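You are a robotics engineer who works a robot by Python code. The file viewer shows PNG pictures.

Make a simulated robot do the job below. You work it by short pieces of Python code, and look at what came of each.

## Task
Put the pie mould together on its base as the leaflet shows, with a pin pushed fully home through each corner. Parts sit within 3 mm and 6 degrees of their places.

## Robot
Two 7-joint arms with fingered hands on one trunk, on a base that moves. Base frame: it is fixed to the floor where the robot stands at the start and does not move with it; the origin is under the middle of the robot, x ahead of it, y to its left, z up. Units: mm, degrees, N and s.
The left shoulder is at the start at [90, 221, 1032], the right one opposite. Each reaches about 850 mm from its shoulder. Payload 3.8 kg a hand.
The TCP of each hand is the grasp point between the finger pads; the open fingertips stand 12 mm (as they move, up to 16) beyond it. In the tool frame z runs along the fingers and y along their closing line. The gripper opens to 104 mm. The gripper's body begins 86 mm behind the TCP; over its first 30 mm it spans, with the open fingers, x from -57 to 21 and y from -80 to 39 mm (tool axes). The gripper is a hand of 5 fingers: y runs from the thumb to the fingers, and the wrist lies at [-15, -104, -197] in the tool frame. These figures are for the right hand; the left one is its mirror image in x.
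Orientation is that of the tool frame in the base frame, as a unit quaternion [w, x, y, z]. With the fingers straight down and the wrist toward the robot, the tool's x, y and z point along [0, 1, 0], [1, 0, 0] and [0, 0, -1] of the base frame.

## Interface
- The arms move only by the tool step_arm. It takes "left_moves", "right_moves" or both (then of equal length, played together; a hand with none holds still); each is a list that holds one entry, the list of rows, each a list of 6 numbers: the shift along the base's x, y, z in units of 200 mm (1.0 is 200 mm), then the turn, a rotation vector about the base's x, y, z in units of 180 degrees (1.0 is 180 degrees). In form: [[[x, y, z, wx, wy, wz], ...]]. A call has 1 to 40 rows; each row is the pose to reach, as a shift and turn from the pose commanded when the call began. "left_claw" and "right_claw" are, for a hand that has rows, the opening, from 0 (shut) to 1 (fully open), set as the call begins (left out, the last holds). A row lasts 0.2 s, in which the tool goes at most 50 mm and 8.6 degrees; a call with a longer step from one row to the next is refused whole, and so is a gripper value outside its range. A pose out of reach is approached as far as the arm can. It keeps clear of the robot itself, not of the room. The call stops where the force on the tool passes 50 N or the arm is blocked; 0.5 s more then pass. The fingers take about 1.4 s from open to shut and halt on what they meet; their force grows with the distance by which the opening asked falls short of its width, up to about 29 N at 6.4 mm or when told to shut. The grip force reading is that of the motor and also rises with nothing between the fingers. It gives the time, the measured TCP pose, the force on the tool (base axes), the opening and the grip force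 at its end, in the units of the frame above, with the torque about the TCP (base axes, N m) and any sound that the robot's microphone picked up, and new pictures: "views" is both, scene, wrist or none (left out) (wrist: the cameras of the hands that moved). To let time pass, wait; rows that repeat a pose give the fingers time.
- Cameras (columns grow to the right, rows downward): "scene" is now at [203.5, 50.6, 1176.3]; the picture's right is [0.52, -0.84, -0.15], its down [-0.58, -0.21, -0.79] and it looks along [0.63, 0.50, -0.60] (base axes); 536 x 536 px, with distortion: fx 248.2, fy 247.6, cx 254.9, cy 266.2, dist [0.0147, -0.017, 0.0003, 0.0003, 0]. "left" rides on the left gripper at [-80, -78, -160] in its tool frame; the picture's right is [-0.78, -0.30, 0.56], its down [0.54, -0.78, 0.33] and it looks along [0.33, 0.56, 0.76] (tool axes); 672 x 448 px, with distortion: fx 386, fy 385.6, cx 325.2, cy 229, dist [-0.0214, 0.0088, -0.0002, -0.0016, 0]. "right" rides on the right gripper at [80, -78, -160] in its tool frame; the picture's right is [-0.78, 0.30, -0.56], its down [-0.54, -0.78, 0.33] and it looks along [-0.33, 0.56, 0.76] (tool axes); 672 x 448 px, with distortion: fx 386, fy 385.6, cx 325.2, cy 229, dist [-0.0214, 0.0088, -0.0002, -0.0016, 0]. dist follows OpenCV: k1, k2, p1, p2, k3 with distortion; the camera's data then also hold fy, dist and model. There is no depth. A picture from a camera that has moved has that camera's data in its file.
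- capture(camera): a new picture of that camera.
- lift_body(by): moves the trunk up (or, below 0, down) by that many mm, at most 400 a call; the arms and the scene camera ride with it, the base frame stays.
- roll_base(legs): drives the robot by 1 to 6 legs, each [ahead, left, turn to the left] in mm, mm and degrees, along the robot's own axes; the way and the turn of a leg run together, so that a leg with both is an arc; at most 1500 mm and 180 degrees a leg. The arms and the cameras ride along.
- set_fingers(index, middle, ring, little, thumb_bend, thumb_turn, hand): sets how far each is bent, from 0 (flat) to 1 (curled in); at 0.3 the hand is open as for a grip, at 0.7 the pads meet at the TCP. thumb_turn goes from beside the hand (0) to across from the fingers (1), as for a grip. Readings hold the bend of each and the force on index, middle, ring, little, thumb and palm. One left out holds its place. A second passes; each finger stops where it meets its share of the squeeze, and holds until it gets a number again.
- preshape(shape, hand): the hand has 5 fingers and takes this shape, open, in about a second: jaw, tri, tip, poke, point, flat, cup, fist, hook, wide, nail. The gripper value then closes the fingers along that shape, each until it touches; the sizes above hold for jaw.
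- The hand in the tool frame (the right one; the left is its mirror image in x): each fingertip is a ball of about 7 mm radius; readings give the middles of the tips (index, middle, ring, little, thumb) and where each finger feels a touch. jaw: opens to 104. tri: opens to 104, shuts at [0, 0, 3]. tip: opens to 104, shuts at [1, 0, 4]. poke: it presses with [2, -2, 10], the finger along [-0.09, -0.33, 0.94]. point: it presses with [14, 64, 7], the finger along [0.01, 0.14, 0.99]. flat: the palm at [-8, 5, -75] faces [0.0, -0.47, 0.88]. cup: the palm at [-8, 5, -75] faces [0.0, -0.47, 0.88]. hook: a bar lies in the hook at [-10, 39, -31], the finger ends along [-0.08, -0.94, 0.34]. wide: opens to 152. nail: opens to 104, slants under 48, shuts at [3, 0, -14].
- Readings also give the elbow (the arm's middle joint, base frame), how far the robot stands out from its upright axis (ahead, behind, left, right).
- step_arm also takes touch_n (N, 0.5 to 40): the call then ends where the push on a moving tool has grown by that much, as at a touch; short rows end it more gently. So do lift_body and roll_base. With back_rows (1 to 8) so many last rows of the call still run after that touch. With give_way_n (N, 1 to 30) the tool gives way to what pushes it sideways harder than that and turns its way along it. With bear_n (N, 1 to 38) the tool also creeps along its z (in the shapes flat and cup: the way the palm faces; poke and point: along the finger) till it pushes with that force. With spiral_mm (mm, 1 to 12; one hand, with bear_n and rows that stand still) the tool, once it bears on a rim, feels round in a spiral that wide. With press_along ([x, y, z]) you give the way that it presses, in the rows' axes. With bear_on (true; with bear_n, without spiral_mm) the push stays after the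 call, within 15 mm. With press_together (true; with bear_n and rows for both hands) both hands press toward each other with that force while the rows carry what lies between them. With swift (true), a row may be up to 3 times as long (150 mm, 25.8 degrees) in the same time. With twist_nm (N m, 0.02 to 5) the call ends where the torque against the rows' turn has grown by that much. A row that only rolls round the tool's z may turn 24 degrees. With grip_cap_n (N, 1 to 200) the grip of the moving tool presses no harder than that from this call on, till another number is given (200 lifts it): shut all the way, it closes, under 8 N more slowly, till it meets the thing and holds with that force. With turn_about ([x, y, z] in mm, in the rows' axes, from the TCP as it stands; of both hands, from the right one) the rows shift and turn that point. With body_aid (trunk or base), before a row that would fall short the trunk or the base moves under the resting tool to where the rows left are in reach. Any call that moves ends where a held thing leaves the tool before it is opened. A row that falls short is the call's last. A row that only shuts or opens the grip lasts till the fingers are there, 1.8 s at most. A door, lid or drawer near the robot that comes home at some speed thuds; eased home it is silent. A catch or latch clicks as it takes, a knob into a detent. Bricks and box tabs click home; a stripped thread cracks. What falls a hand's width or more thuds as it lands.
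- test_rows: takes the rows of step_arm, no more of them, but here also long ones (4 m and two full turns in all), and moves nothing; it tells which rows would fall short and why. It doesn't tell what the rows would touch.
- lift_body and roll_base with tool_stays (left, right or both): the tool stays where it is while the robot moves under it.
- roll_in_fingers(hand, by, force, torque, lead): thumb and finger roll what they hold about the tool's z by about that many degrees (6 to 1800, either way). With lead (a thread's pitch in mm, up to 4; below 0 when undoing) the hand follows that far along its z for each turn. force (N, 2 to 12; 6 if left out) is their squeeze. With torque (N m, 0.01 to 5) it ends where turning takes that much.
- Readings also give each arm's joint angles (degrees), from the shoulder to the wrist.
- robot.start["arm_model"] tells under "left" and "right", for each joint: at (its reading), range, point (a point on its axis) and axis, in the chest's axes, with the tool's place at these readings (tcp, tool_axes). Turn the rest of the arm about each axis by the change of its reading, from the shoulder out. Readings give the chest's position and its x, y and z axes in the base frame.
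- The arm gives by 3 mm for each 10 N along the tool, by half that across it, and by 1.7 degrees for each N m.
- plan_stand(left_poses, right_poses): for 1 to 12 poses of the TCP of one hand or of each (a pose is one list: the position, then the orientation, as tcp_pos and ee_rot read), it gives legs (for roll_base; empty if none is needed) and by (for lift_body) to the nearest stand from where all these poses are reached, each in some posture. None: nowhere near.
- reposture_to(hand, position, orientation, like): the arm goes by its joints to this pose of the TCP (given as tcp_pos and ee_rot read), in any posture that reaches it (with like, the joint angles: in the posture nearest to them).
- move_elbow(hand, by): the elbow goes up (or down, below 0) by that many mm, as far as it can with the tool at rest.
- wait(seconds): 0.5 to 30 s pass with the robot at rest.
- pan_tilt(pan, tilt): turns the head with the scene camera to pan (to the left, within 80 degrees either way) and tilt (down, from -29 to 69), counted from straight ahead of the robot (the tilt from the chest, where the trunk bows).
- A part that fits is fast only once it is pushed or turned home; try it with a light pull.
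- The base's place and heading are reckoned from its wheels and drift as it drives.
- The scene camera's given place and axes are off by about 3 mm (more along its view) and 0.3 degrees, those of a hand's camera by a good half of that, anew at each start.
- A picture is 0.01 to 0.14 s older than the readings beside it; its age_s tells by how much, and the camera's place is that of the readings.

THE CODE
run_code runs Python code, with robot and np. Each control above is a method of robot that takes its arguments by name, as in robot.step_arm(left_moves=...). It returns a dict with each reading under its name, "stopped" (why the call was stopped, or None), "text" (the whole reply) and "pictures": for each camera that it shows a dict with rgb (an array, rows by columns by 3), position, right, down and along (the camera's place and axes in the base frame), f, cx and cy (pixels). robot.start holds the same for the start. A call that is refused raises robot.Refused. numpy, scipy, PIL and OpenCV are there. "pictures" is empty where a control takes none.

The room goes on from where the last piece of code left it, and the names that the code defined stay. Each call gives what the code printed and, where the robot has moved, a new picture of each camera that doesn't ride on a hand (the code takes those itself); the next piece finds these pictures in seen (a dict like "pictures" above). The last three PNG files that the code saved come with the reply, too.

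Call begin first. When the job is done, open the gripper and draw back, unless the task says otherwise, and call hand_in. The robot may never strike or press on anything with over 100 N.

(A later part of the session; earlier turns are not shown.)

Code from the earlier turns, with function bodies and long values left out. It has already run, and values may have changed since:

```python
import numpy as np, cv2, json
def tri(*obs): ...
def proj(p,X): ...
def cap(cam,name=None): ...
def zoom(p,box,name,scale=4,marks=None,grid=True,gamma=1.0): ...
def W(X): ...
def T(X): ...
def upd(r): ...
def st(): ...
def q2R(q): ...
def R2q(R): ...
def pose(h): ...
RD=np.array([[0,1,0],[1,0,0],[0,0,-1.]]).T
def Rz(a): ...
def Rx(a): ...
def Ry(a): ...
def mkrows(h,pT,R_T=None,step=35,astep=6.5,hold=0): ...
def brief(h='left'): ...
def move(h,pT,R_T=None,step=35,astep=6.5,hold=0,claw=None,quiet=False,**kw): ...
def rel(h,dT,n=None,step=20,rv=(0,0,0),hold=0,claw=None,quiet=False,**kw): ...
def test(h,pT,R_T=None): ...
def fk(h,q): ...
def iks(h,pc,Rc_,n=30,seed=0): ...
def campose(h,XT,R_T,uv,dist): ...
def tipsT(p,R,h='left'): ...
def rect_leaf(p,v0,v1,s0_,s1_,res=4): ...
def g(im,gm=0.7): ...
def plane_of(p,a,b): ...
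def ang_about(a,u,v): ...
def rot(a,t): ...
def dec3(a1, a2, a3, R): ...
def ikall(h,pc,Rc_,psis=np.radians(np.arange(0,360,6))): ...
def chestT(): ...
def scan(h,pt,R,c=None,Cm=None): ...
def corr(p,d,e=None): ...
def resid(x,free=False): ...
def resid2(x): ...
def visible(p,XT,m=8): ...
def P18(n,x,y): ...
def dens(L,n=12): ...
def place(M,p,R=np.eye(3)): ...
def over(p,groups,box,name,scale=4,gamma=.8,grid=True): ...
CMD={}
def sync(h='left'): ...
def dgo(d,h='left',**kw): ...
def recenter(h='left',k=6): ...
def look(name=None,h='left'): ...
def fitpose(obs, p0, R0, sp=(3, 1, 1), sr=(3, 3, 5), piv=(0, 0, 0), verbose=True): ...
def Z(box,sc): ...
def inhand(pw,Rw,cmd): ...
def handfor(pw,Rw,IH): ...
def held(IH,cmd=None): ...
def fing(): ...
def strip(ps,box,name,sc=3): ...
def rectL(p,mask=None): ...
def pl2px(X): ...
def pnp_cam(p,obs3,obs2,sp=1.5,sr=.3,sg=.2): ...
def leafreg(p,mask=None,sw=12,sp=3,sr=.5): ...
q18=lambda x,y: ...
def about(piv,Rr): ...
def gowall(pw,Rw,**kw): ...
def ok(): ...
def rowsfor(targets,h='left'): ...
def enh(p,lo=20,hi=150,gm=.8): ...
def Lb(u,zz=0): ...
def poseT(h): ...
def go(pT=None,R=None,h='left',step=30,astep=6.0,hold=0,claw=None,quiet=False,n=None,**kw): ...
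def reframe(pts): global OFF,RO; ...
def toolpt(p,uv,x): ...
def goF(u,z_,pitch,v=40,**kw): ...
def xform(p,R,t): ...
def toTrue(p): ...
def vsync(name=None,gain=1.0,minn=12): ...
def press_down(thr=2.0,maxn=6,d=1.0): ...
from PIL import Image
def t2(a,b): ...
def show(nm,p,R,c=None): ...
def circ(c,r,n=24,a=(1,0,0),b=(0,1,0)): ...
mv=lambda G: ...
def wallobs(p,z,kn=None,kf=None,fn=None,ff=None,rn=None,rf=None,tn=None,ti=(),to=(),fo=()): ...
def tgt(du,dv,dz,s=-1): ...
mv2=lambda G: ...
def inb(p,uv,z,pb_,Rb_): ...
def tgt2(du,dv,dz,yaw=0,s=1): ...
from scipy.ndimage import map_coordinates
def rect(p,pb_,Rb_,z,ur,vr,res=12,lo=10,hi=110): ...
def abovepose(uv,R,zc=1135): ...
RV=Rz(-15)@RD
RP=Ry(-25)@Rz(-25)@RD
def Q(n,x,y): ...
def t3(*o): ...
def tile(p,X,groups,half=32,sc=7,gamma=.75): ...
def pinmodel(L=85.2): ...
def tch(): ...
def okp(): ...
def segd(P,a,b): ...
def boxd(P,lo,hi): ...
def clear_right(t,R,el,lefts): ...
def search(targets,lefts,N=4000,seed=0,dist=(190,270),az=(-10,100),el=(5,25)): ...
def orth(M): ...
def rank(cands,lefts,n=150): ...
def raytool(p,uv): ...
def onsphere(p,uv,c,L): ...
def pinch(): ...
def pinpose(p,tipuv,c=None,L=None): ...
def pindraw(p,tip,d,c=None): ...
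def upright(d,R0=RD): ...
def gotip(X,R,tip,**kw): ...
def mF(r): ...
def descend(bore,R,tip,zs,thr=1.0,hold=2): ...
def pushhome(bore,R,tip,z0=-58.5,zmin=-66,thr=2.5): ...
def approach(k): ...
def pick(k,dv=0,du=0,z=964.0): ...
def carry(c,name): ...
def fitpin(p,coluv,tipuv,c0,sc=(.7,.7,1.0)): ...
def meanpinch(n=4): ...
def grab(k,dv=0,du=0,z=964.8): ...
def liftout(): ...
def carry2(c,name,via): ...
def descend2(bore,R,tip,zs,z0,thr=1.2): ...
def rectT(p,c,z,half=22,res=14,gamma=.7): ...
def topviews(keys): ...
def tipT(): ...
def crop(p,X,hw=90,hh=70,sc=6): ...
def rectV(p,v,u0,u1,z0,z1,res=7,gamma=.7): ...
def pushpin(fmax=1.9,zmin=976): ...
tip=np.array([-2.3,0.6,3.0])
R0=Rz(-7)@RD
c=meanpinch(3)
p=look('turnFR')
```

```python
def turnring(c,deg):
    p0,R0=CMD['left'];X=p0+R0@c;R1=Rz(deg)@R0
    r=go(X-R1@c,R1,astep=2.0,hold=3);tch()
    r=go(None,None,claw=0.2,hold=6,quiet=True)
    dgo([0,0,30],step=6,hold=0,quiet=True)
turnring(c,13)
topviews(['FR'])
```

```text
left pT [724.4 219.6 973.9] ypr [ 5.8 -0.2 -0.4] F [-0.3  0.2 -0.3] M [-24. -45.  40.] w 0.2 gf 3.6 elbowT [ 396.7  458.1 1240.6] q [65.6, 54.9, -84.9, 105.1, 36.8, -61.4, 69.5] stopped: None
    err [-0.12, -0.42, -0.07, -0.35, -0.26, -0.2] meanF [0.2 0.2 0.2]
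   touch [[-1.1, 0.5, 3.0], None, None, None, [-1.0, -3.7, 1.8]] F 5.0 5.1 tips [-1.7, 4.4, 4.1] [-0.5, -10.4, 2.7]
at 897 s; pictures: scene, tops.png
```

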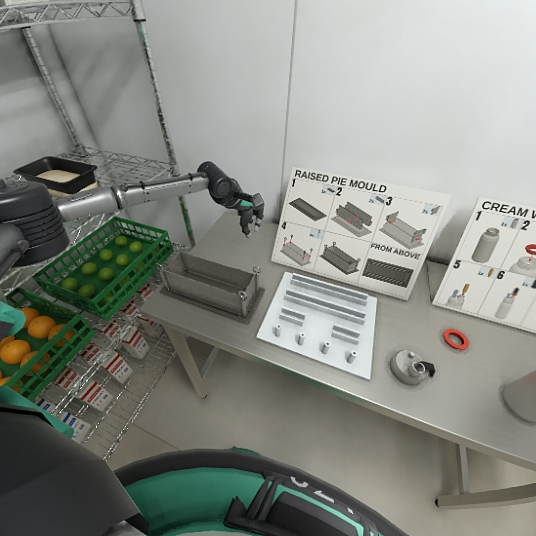

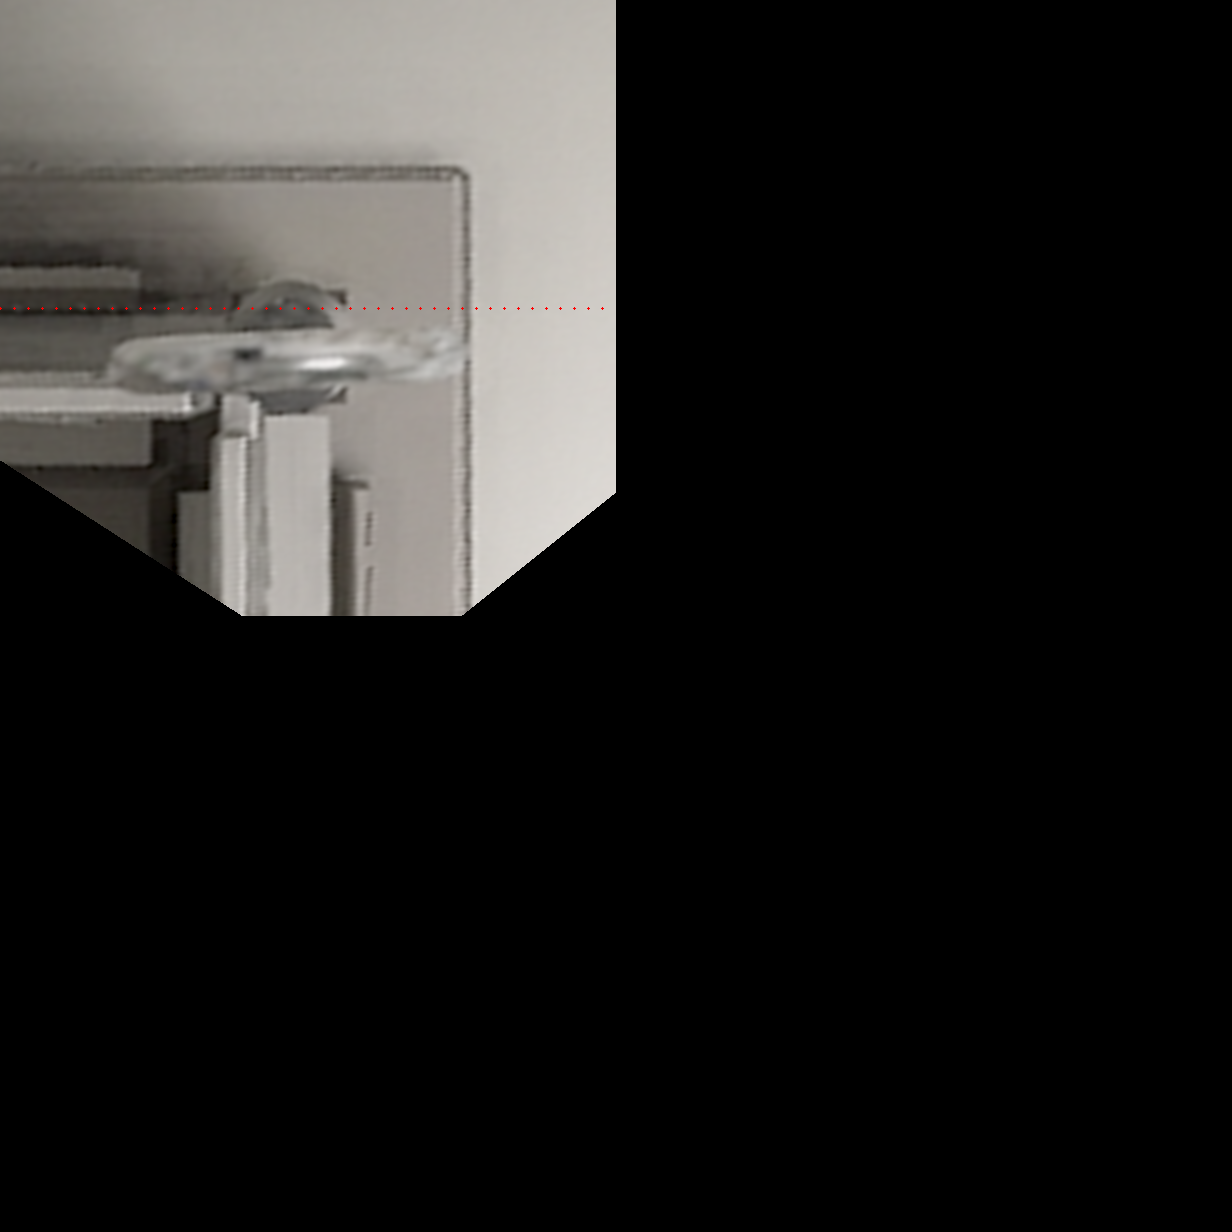

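```python
R0=Rz(-2)@RD
go([632.5,218.6,1003],R0,step=25,hold=1,quiet=True)
go([632.5,218.6,974],R0,step=8,hold=3)
go(None,None,claw=0,hold=12,grip_cap_n=3.5);tch()
c=meanpinch(2)
p=look('turnNR');crop(p,[632,219,960]).save('a.png')
turnring(c,6)
topviews(['NR'])
```

```text
left pT [632.7 219.1 973.5] ypr [-1.9 -0.3 -0.3] F [ 0.2 -0.3  0.6] M [-26.  18. -30.] w 21.7 gf 0.0 elbowT [ 342.4  497.1 1259.2] q [64.0, 68.5, -88.8, 125.0, 32.0, -59.2, 71.0] stopped: None
    err [0.25, 0.47, -0.52, -0.3, -0.32, 0.07] meanF [ 0.1 -0.1 -0.5]
left pT [632.8 218.9 973.4] ypr [-1.9 -0.3 -0.3] F [ 1.1  0.5 -0.2] M [22.  4. 10.] w 0.0 gf 3.8 elbowT [ 342.4  497.1 1259.2] q [64.0, 68.5, -88.8, 125.0, 32.0, -59.2, 71.0] stopped: None
    err [0.31, 0.34, -0.62, -0.3, -0.32, 0.07] meanF [-0.  -0.1 -0.1]
   touch [[-0.6, 0.0, 3.4], None, None, None, [-0.9, -3.8, 2.6]] F 4.0 4.2 tips [-2.7, 3.4, 4.4] [0.3, -10.6, 3.3]
   pinch [-0.7 -2.9  2.5  5.6]
left pT [632.7 219.6 973.9] ypr [ 4.1 -0.3 -0.3] F [0.3 0.1 0. ] M [  1. -32.  10.] w 0.0 gf 3.7 elbowT [ 350.3  493.5 1253.3] q [63.2, 66.9, -88.0, 125.3, 30.1, -64.6, 77.4] stopped: None
    err [0.28, 0.71, -0.12, -0.28, -0.34, 0.14] meanF [-0.1 -0.1  0. ]
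   touch [[-1.7, -0.5, 3.7], None, None, None, [-1.8, -5.5, 2.2]] F 4.8 4.7 tips [-2.3, 3.2, 3.7] [-0.8, -11.6, 2.5]
at 912 s; pictures: scene, a.png, tops.png
```

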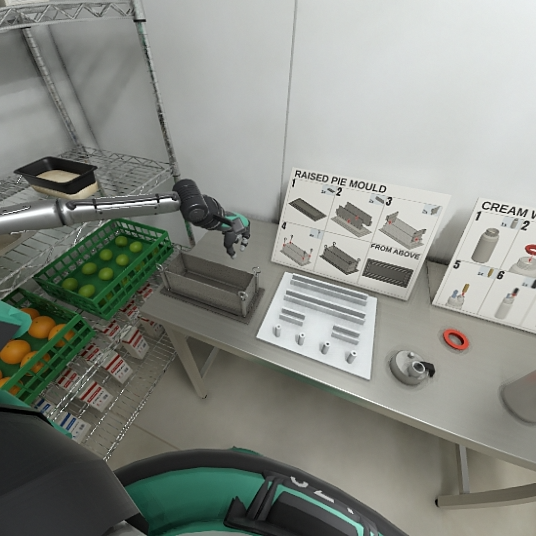

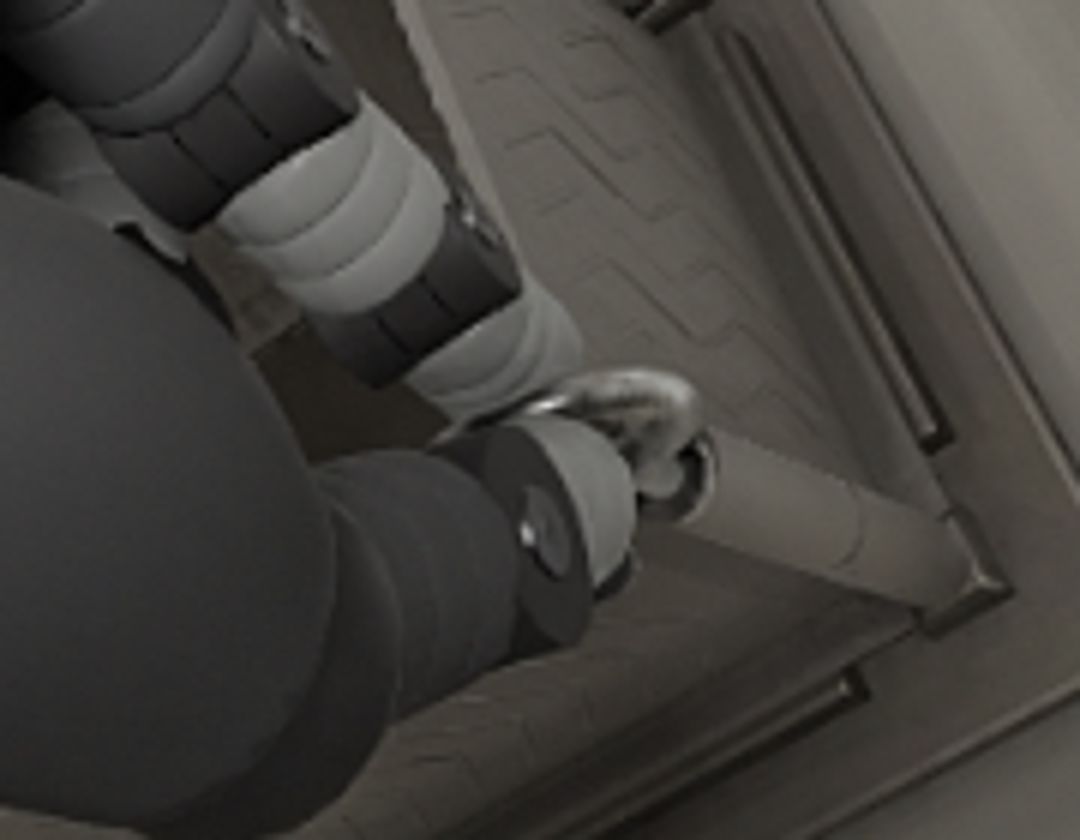

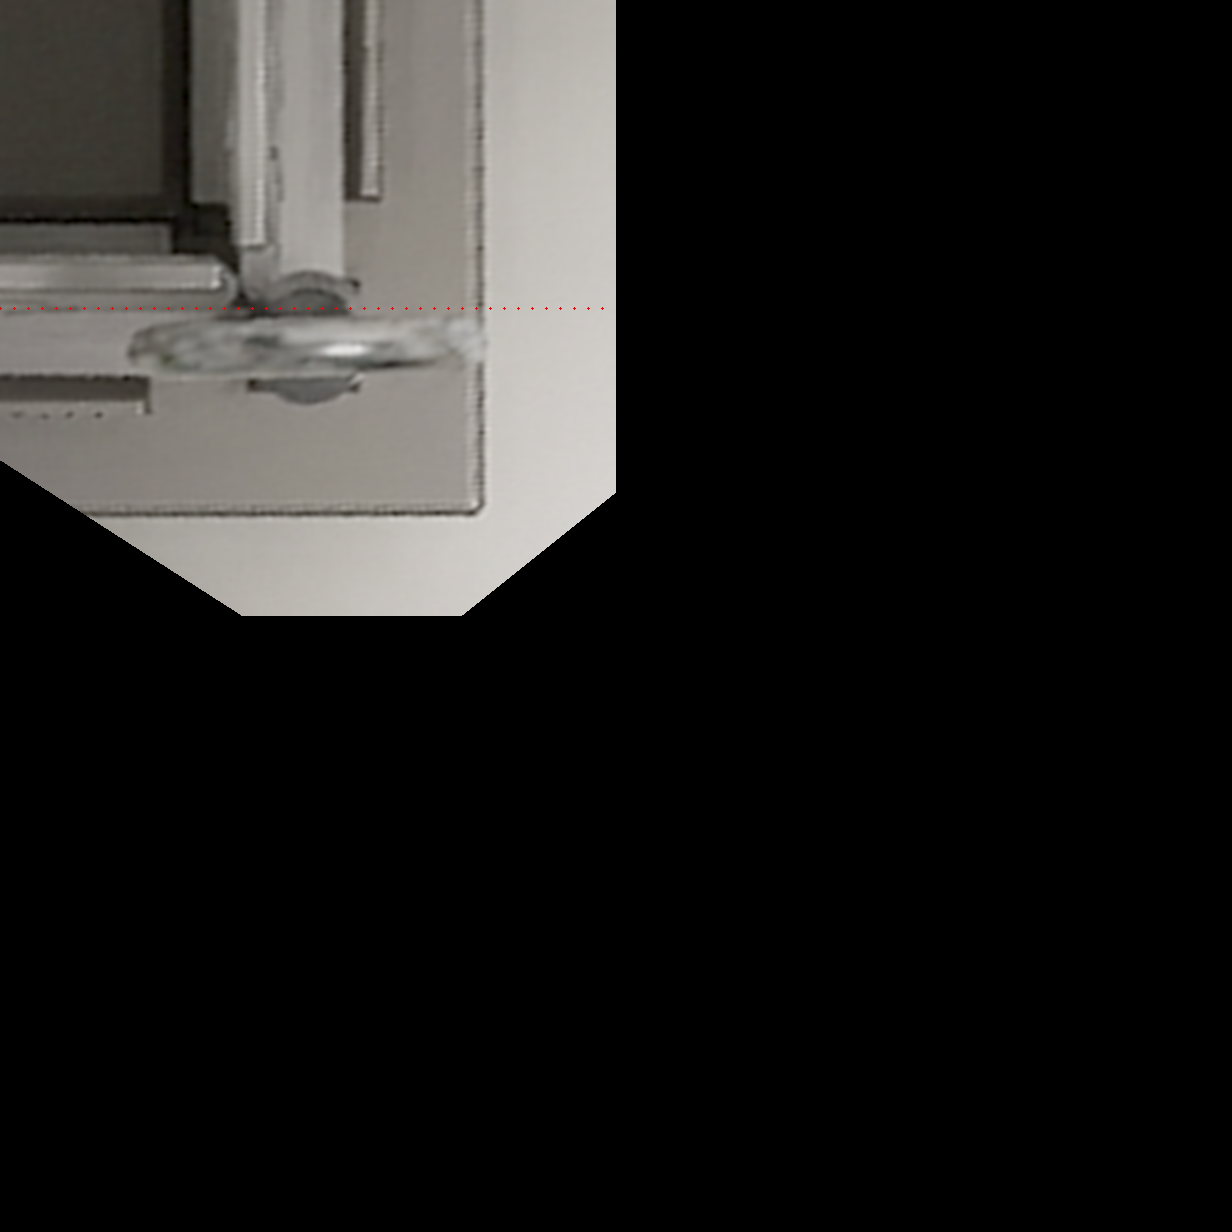

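```python
R0=Rz(-1)@RD
for k,uv in [('NL',(630.6,472.0)),('FL',(723.4,471.4))]:
    go([uv[0],uv[1],1005],R0,step=25,hold=1,quiet=True)
    r=go([uv[0],uv[1],974],R0,step=8,hold=3)
    if r['stopped'] or np.linalg.norm(mF(r))>1.2: print('abort');break
    go(None,None,claw=0,hold=12,grip_cap_n=3.5,quiet=True);tch()
    c=meanpinch(2)
    turnring(c,3.5)
topviews(['FL','NL','NR','FR'])
```

```text
left pT [632.  471.9 973.3] ypr [-0.8 -0.5 -0.2] F [-0.4 -0.1  0.4] M [44.  7. 20.] w 17.7 gf 0.0 elbowT [ 233.7  529.9 1319. ] q [60.3, 93.2, -86.1, 105.1, 68.8, -27.9, 23.6] stopped: None
    err [1.42, -0.11, -0.7, -0.16, -0.51, 0.21] meanF [ 0.   0.1 -0. ]
   touch [[-1.5, 0.5, 3.4], None, None, None, [-0.7, -4.1, 1.9]] F 3.1 3.1 tips [-1.2, 4.6, 3.4] [0.1, -10.3, 3.0]
   pinch [-0.8 -1.9  2.4  3.1]
left pT [632.3 472.2 973.8] ypr [ 2.3 -0.5 -0.2] F [ 0.   0.1 -0.3] M [  9.  29. -10.] w 2.2 gf 3.4 elbowT [ 234.   529.2 1317.3] q [60.3, 93.3, -86.1, 106.2, 63.3, -29.3, 31.6] stopped: None
    err [1.79, 0.09, -0.2, -0.15, -0.52, -0.17] meanF [0.1 0.2 0.1]
   touch [[-0.8, 0.3, 3.1], None, None, None, [-0.3, -4.0, 1.4]] F 3.0 2.9 tips [-1.2, 4.6, 3.4] [0.1, -10.3, 3.0]
left pT [722.6 471.5 973.6] ypr [-0.8 -0.2 -0.4] F [-0.6 -0.8 -0.6] M [-34. -42. -20.] w 20.7 gf 0.0 elbowT [ 308.6  512.6 1280.2] q [62.5, 76.2, -81.2, 85.4, 75.9, -34.2, 14.2] stopped: None
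    err [-0.8, 0.12, -0.35, -0.37, -0.23, 0.21] meanF [-0.2  0.1 -0.4]
   touch [[-1.2, 0.1, 1.5], None, None, None, [-1.1, -4.6, 1.8]] F 2.9 2.7 tips [-2.3, 4.0, 4.3] [0.2, -10.1, 2.3]
   pinch [-1.6 -1.5  2.1  2.8]
left pT [723.  471.3 973.8] ypr [ 2.3 -0.3 -0.2] F [ 0.2  0.8 -0.1] M [-19.   6.  10.] w 0.2 gf 3.4 elbowT [ 308.6  512.6 1280.2] q [62.4, 76.2, -81.1, 86.6, 71.1, -35.1, 21.5] stopped: None
    err [-0.25, -0.21, -0.15, -0.2, -0.27, -0.17] meanF [-0.1  0.2 -0.2]
   touch [[-1.4, 1.2, 1.0], None, None, None, [-0.3, -2.9, 0.7]] F 3.1 3.2 tips [-2.5, 4.4, 3.9] [-0.4, -10.0, 1.7]
at 944 s; pictures: scene, tops.png
```

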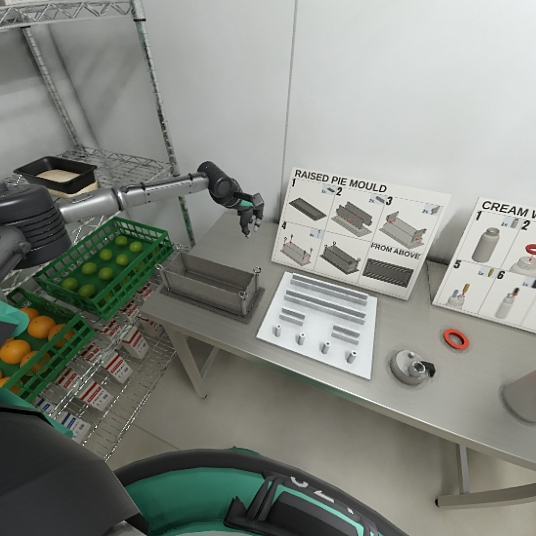

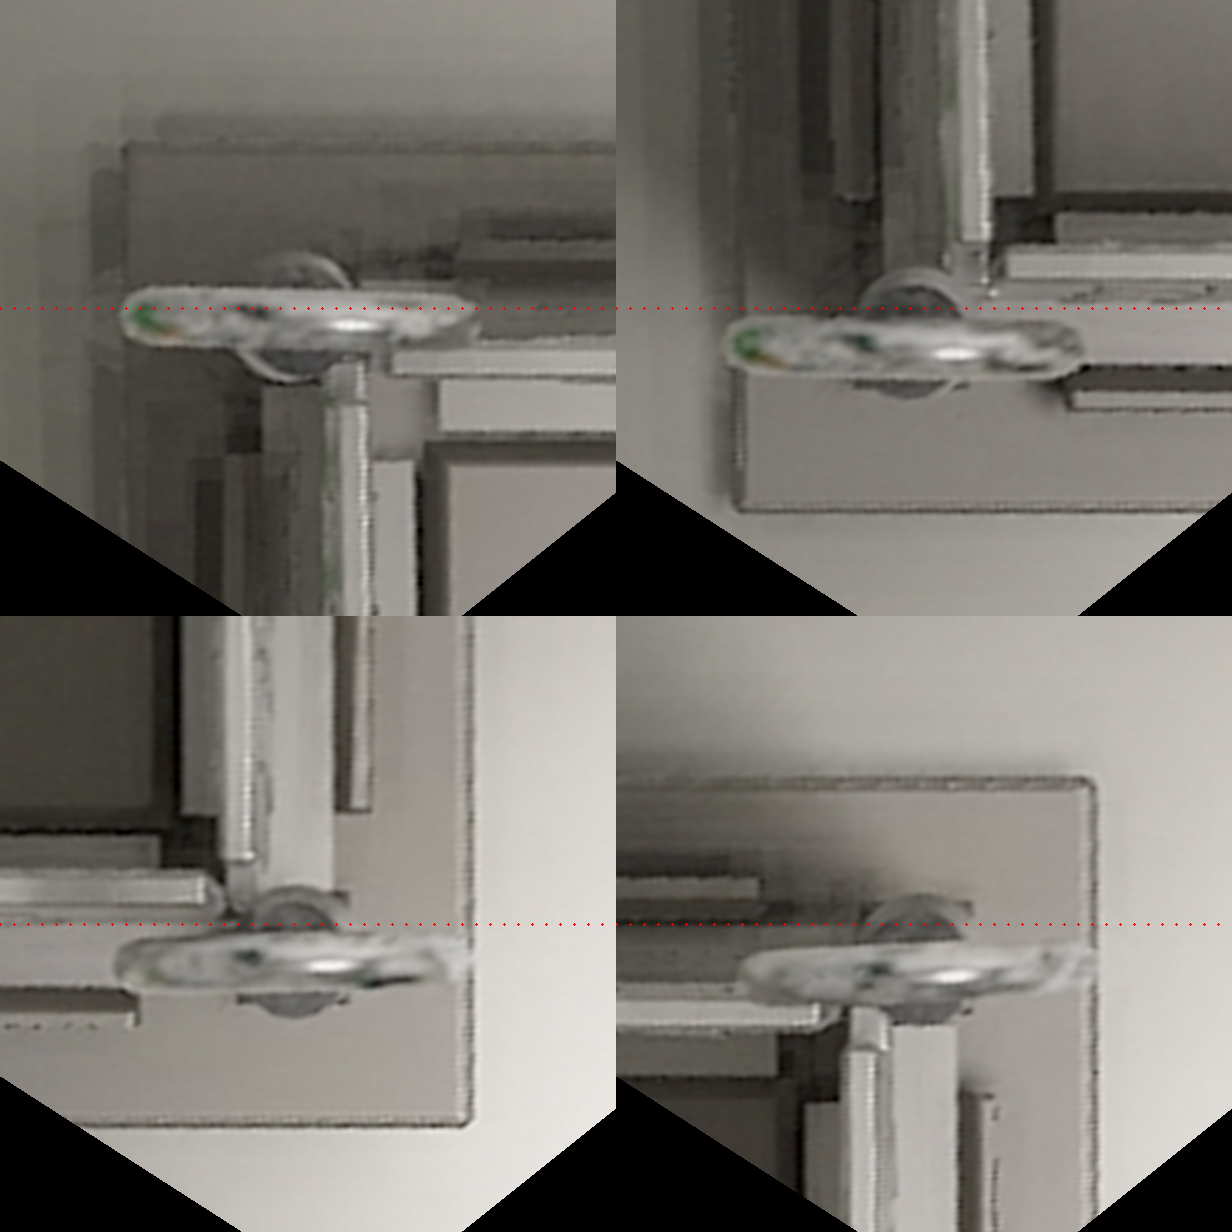

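```python
go([700,275,1015],RV,step=30,quiet=True)
go([590,285,1005],RP,step=25,astep=5,hold=1)
go([590,285,992],RP,step=10,hold=3,quiet=True)
p=look('sideR');Image.fromarray(p['rgb']).resize((1344,896),Image.BICUBIC).save('a.png')
def g(im,ga=.7): return (255*(np.array(im)/255)**ga).astype(np.uint8)
Image.fromarray(np.hstack([g(crop(p,[632,218.5,915],hw=60,hh=115,sc=5)),g(crop(p,[724,218.5,925],hw=60,hh=115,sc=5))])).save('b.png')
```

```text
left pT [ 590.9  284.3 1002.5] ypr [-27.1 -22.9  11. ] F [ 0.2 -0.3 -0.3] M [ 23. -28.   0.] w 19.3 gf 0.1 elbowT [ 217.6  526.6 1320.9] q [51.8, 96.3, -91.5, 135.7, -22.8, -26.0, 87.7] stopped: None
    err [0.95, -0.71, -2.49, -0.28, -0.26, 0.08] meanF
at 949 s; pictures: scene, a.png, b.png
```

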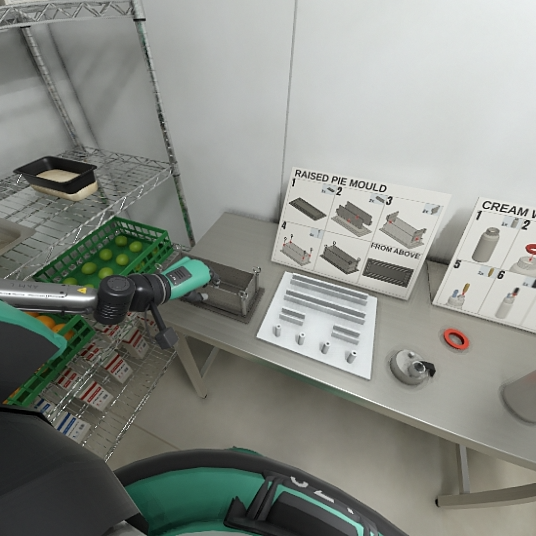

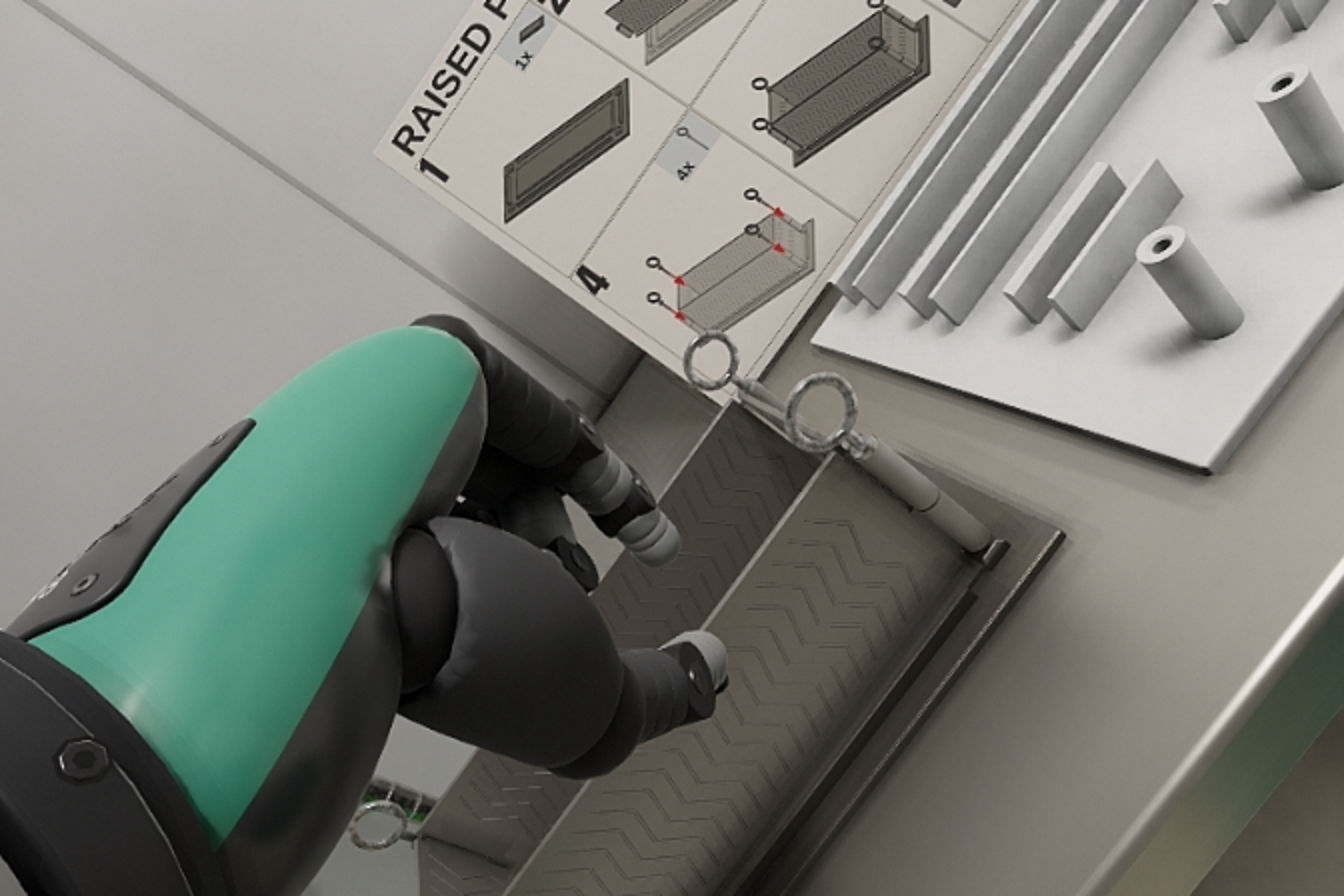

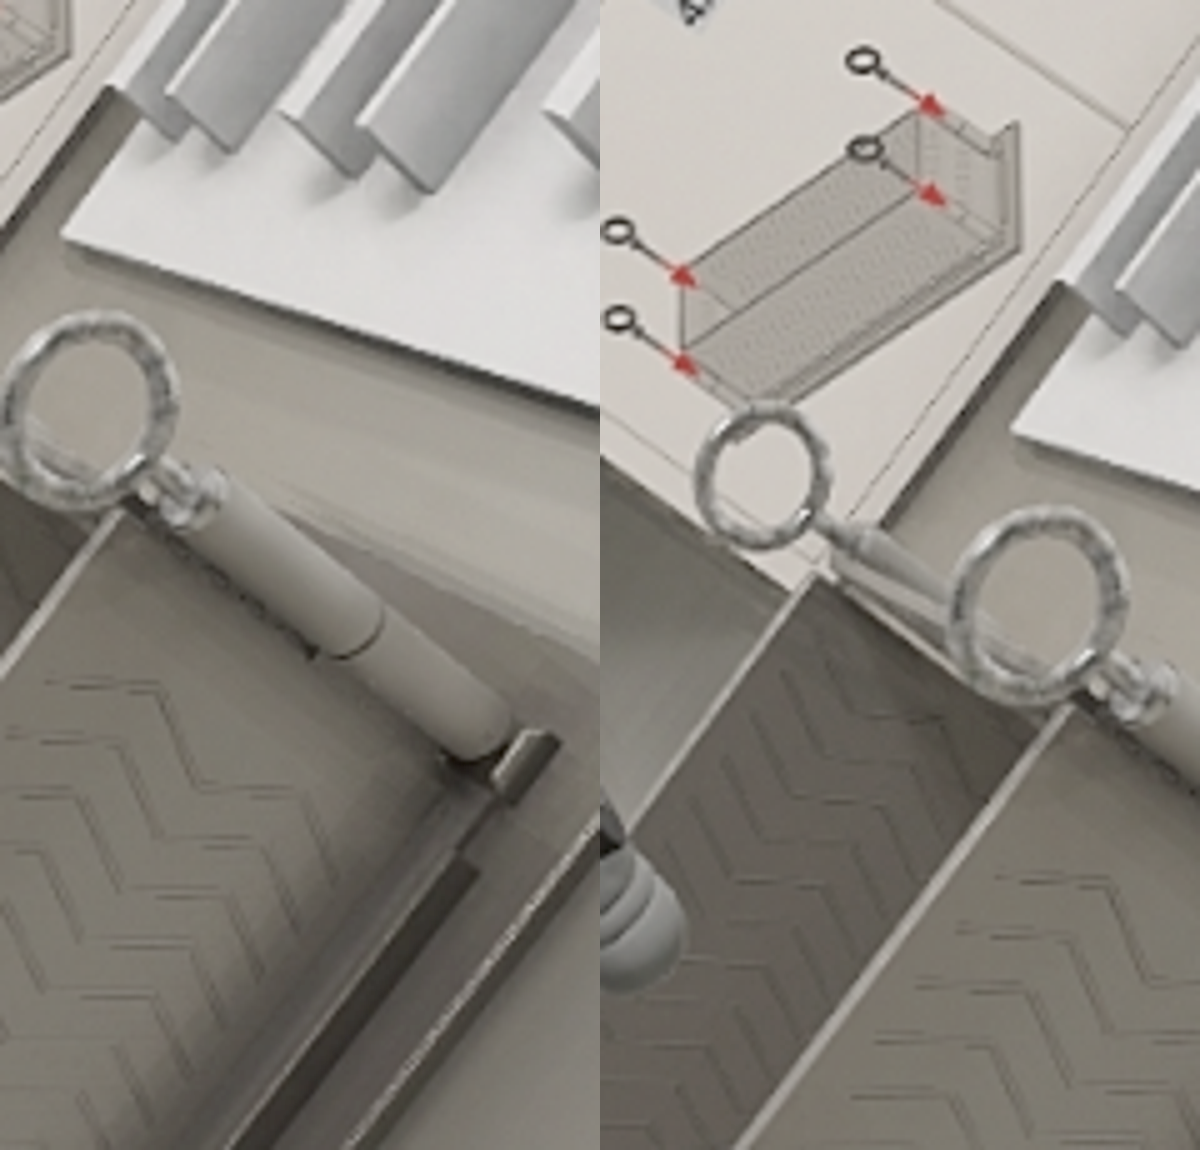

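```python
print('wrist off',RP@np.array([15,-104,-197.]))
def rectU(p,u,v0,z0=860,z1=980,half=22,res=7,gamma=.7):
    V,Z=np.meshgrid(np.arange(v0+half,v0-half,-1/res),np.arange(z1,z0,-1/res))
    uv=proj(p,W(np.c_[np.full(V.size,u),V.ravel(),Z.ravel()]))
    im=np.dstack([map_coordinates(p['rgb'][...,k].astype(float),[uv[:,1],uv[:,0]],order=3,mode='constant').reshape(V.shape) for k in range(3)])
    im=(255*np.clip(im/255,0,1)**gamma).astype(np.uint8).copy()
    for z in (972.6,937.6):
        y=int((z1-z)*res)
        for x in range(0,im.shape[1],12): cv2.circle(im,(x,y),1,(255,0,0),-1)
    return im
go([585,440,998],RP,step=25,hold=3)
p2=look('sideL');Image.fromarray(p2['rgb']).resize((1344,896),Image.BICUBIC).save('a.png')
Image.fromarray(np.hstack([rectU(p2,630,471.5),rectU(p2,723,471.5),rectU(p,631.5,218.5),rectU(p,723,218.5)])).save('b.png')
```

```text
wrist off [-162.9   57.5  141.4]
left pT [585.8 440.7 997.2] ypr [-27.  -22.9  11.1] F [-0.9  0.2  0. ] M [ 13. -25.  30.] w 19.3 gf 0.0 elbowT [ 113.4  501.2 1257.6] q [110.6, 118.3, -135.0, 116.6, -66.7, 14.2, 118.7] stopped: None
    err [0.76, 0.68, -0.77, -0.15, -0.3, 0.19] meanF [-0.3  0.2 -0.1]
at 951 s; pictures: scene, a.png, b.png
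```

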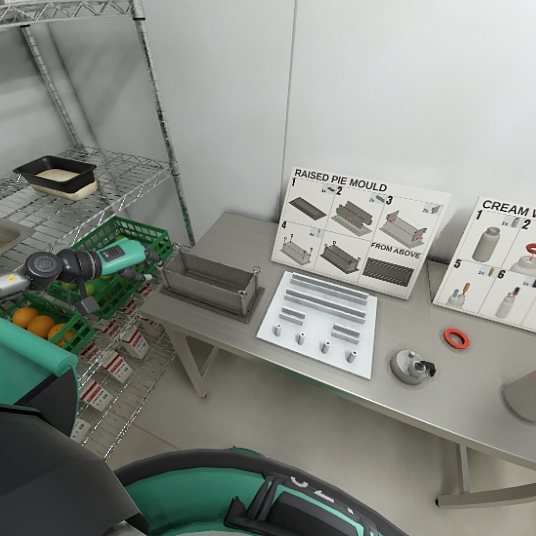

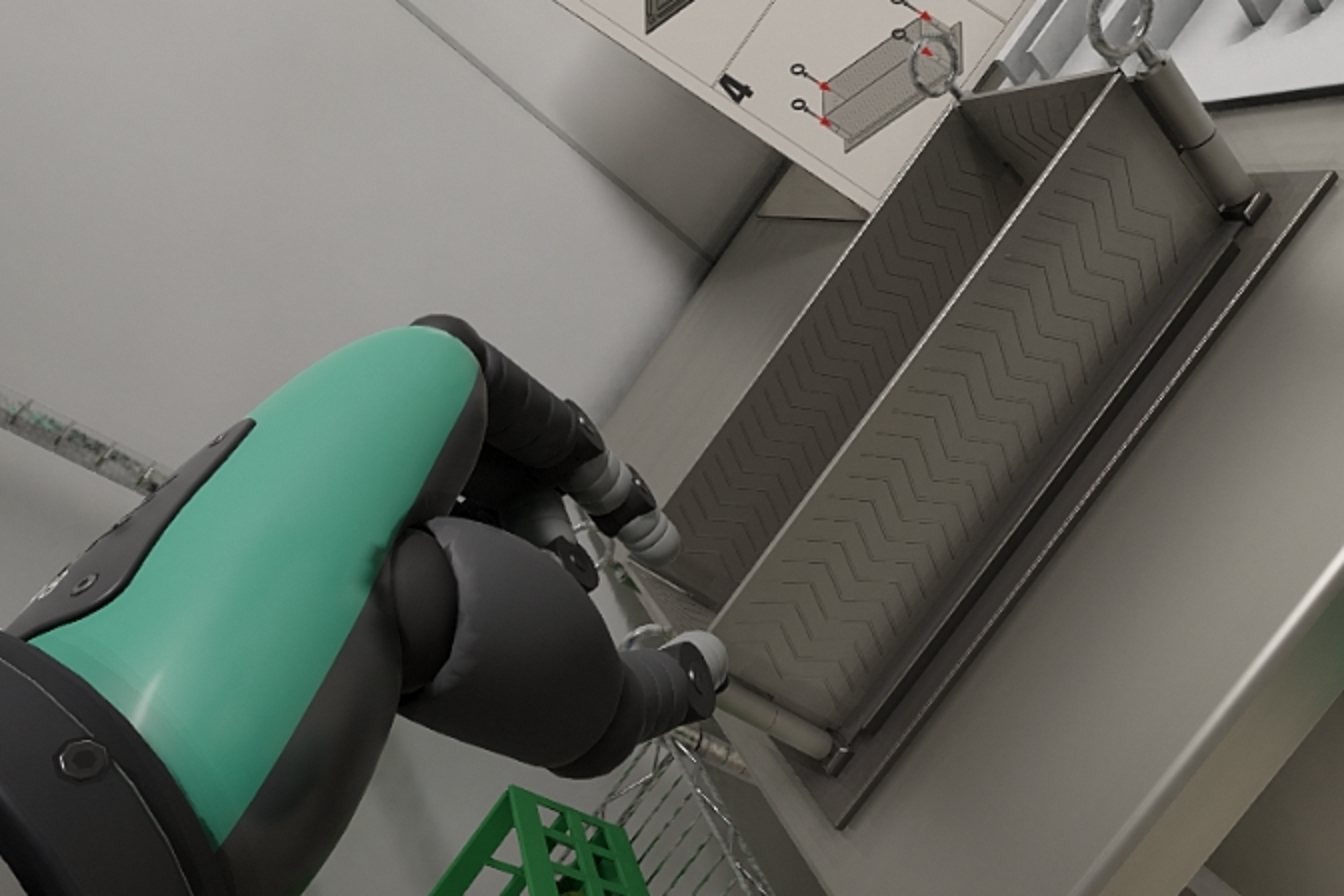

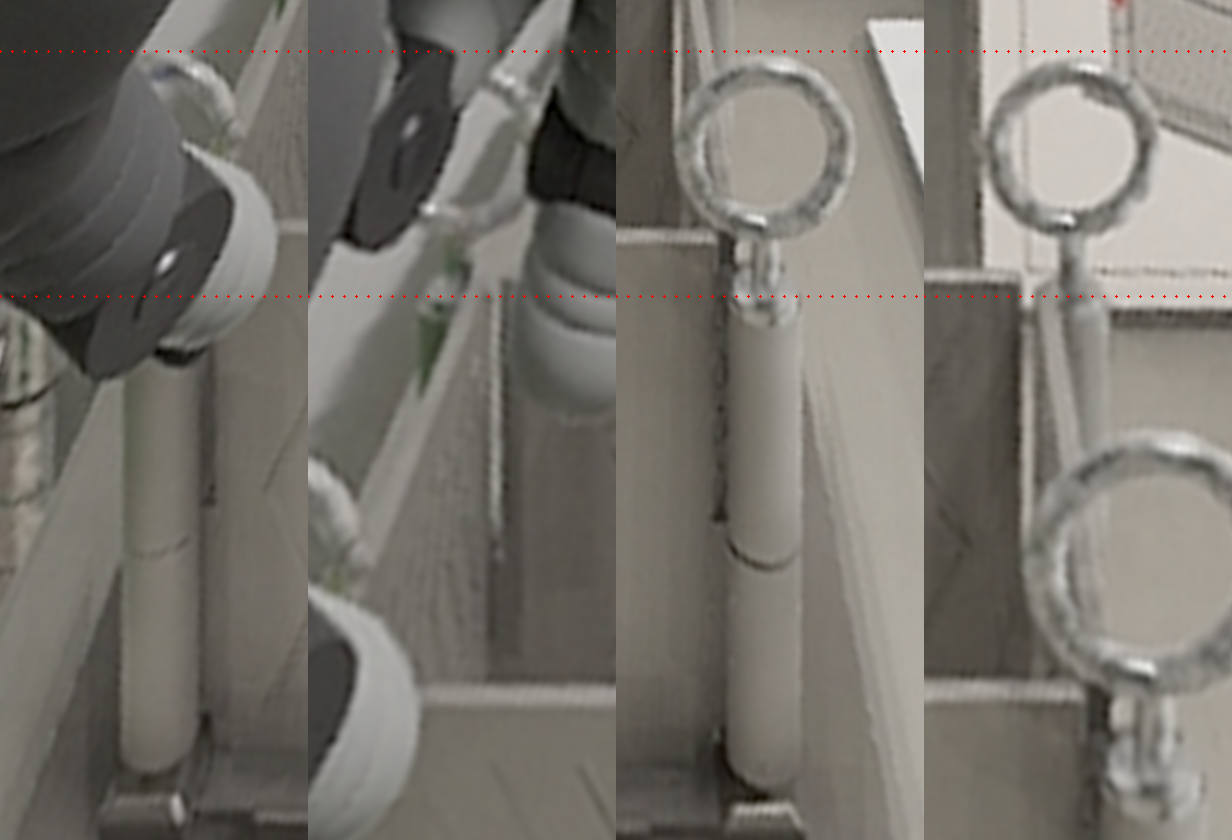

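```python
go([585,355,998],RP,step=25,hold=3)
p3=look('sideL2');Image.fromarray(p3['rgb']).resize((1344,896),Image.BICUBIC).save('a.png')
Image.fromarray(np.hstack([rectU(p3,630,471.5),rectU(p,723,471.5),rectU(p3,631.5,218.5),rectU(p3,723,218.5)])).save('b.png')
```

```text
left pT [585.2 355.3 997.3] ypr [-27.  -23.   11.1] F [ 0.7 -0.6  0.3] M [  4. -22. -20.] w 19.3 gf 0.1 elbowT [ 184.3  524.7 1341. ] q [57.1, 103.6, -97.4, 128.5, -45.9, -13.6, 110.4] stopped: None
    err [0.2, 0.29, -0.68, -0.27, -0.36, 0.24] meanF [ 0.  -0.2  0.3]
at 953 s; pictures: scene, a.png, b.png
```

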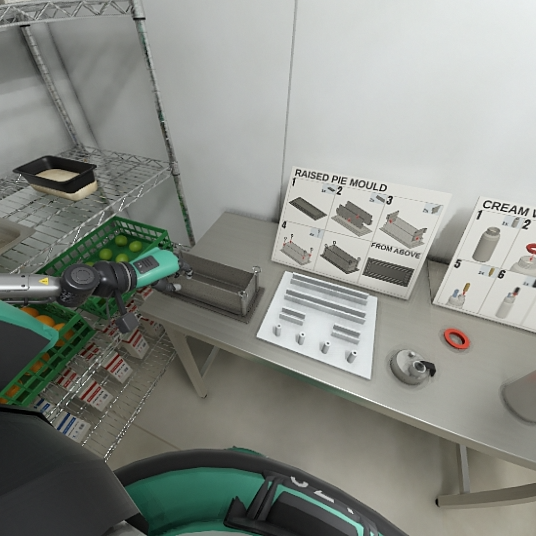

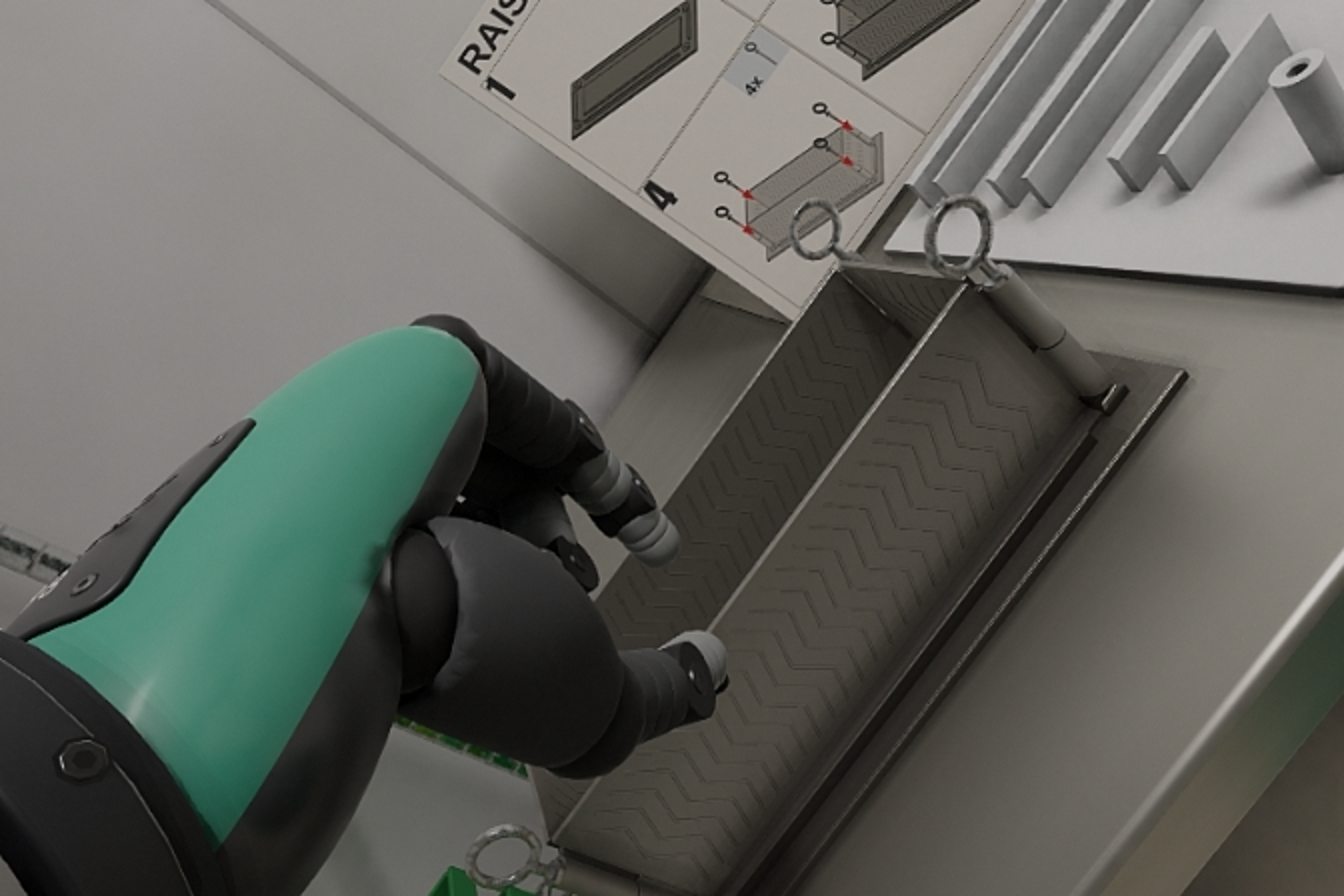

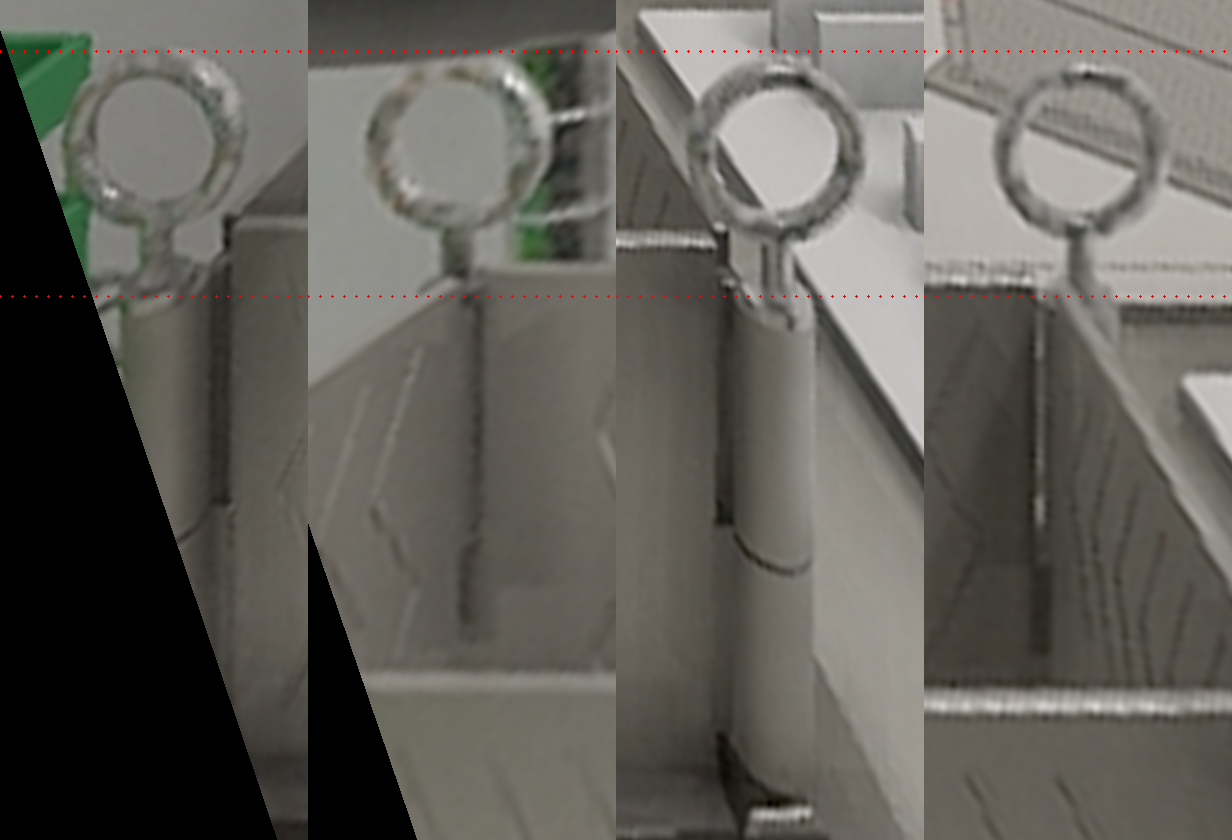

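```python
go([585,330,1060],RP,step=25,quiet=True)
go([640,345,1120],RV,step=25,astep=5,hold=1)
r=upd(robot.preshape(shape='jaw',hand='left'))
go(None,None,claw=1.0,hold=5,grip_cap_n=200,quiet=True);fing()
go([700,400,1140],RV,step=25,hold=3)
p=look('final');Image.fromarray(g(p['rgb'],.75)).resize((1344,896),Image.BICUBIC).save('a.png')
go([590,330,1200],RV,step=25,hold=3)
upd(robot.wait(seconds=3))
p=look('final2');Image.fromarray(g(p['rgb'],.75)).resize((1344,896),Image.BICUBIC).save('b.png')
s=robot.capture(camera='scene')
s=s['pictures']['scene'] if 'pictures' in s else s
Image.fromarray(s['rgb']).crop((120,150,536,420)).resize((1248,810),Image.BICUBIC).save('c.png')
```

```text
left pT [ 640.4  344.3 1120.1] ypr [-14.8  -0.3  -0.2] F [-0.1  0.9  0.3] M [ 15.  16. -10.] w 19.3 gf 0.0 elbowT [ 247.1  526.1 1335.1] q [20.0, 93.2, -21.4, 121.6, 79.6, -50.9, 20.0] stopped: None
    err [0.37, -0.75, 0.09, -0.24, -0.23, 0.22] meanF 
   tips [[-5.7, 57.7, 3.2], [11.0, 58.7, 4.4], [26.6, 59.2, 0.2], [43.3, 57.1, -18.6], [0.3, -59.9, 1.6]] F [0.0, 0.0, 0.0, 0.0, 0.1, 0.1] w 98.9 bend [0.3, 0.3, 0.3, 0.3, 0.34, 0.97]
left pT [ 700.8  399.  1140.6] ypr [-14.8  -0.4  -0.1] F [-0.1  0.7  0.1] M [ 0.  0. 50.] w 98.9 gf 0.1 elbowT [ 289.2  515.1 1258.2] q [31.8, 74.1, -19.8, 102.7, 77.1, -67.2, 3.4] stopped: None
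    err [0.77, -1.05, 0.56, -0.19, -0.33, 0.22] meanF [ 0.1  0.4 -0.1]
left pT [ 590.   329.4 1198.2] ypr [-14.8  -0.5  -0.1] F [ 0.1 -0.3  0.3] M [31. 32. 10.] w 98.9 gf 0.1 elbowT [ 193.7  511.9 1416.4] q [32.3, 111.3, -24.3, 131.0, 97.6, -49.0, 20.0] stopped: None
    err [0.04, -0.64, -1.78, -0.23, -0.49, 0.22] meanF [-0.5  0.1 -0.1]
at 965 s; pictures: scene, a.png, b.png, c.png
```

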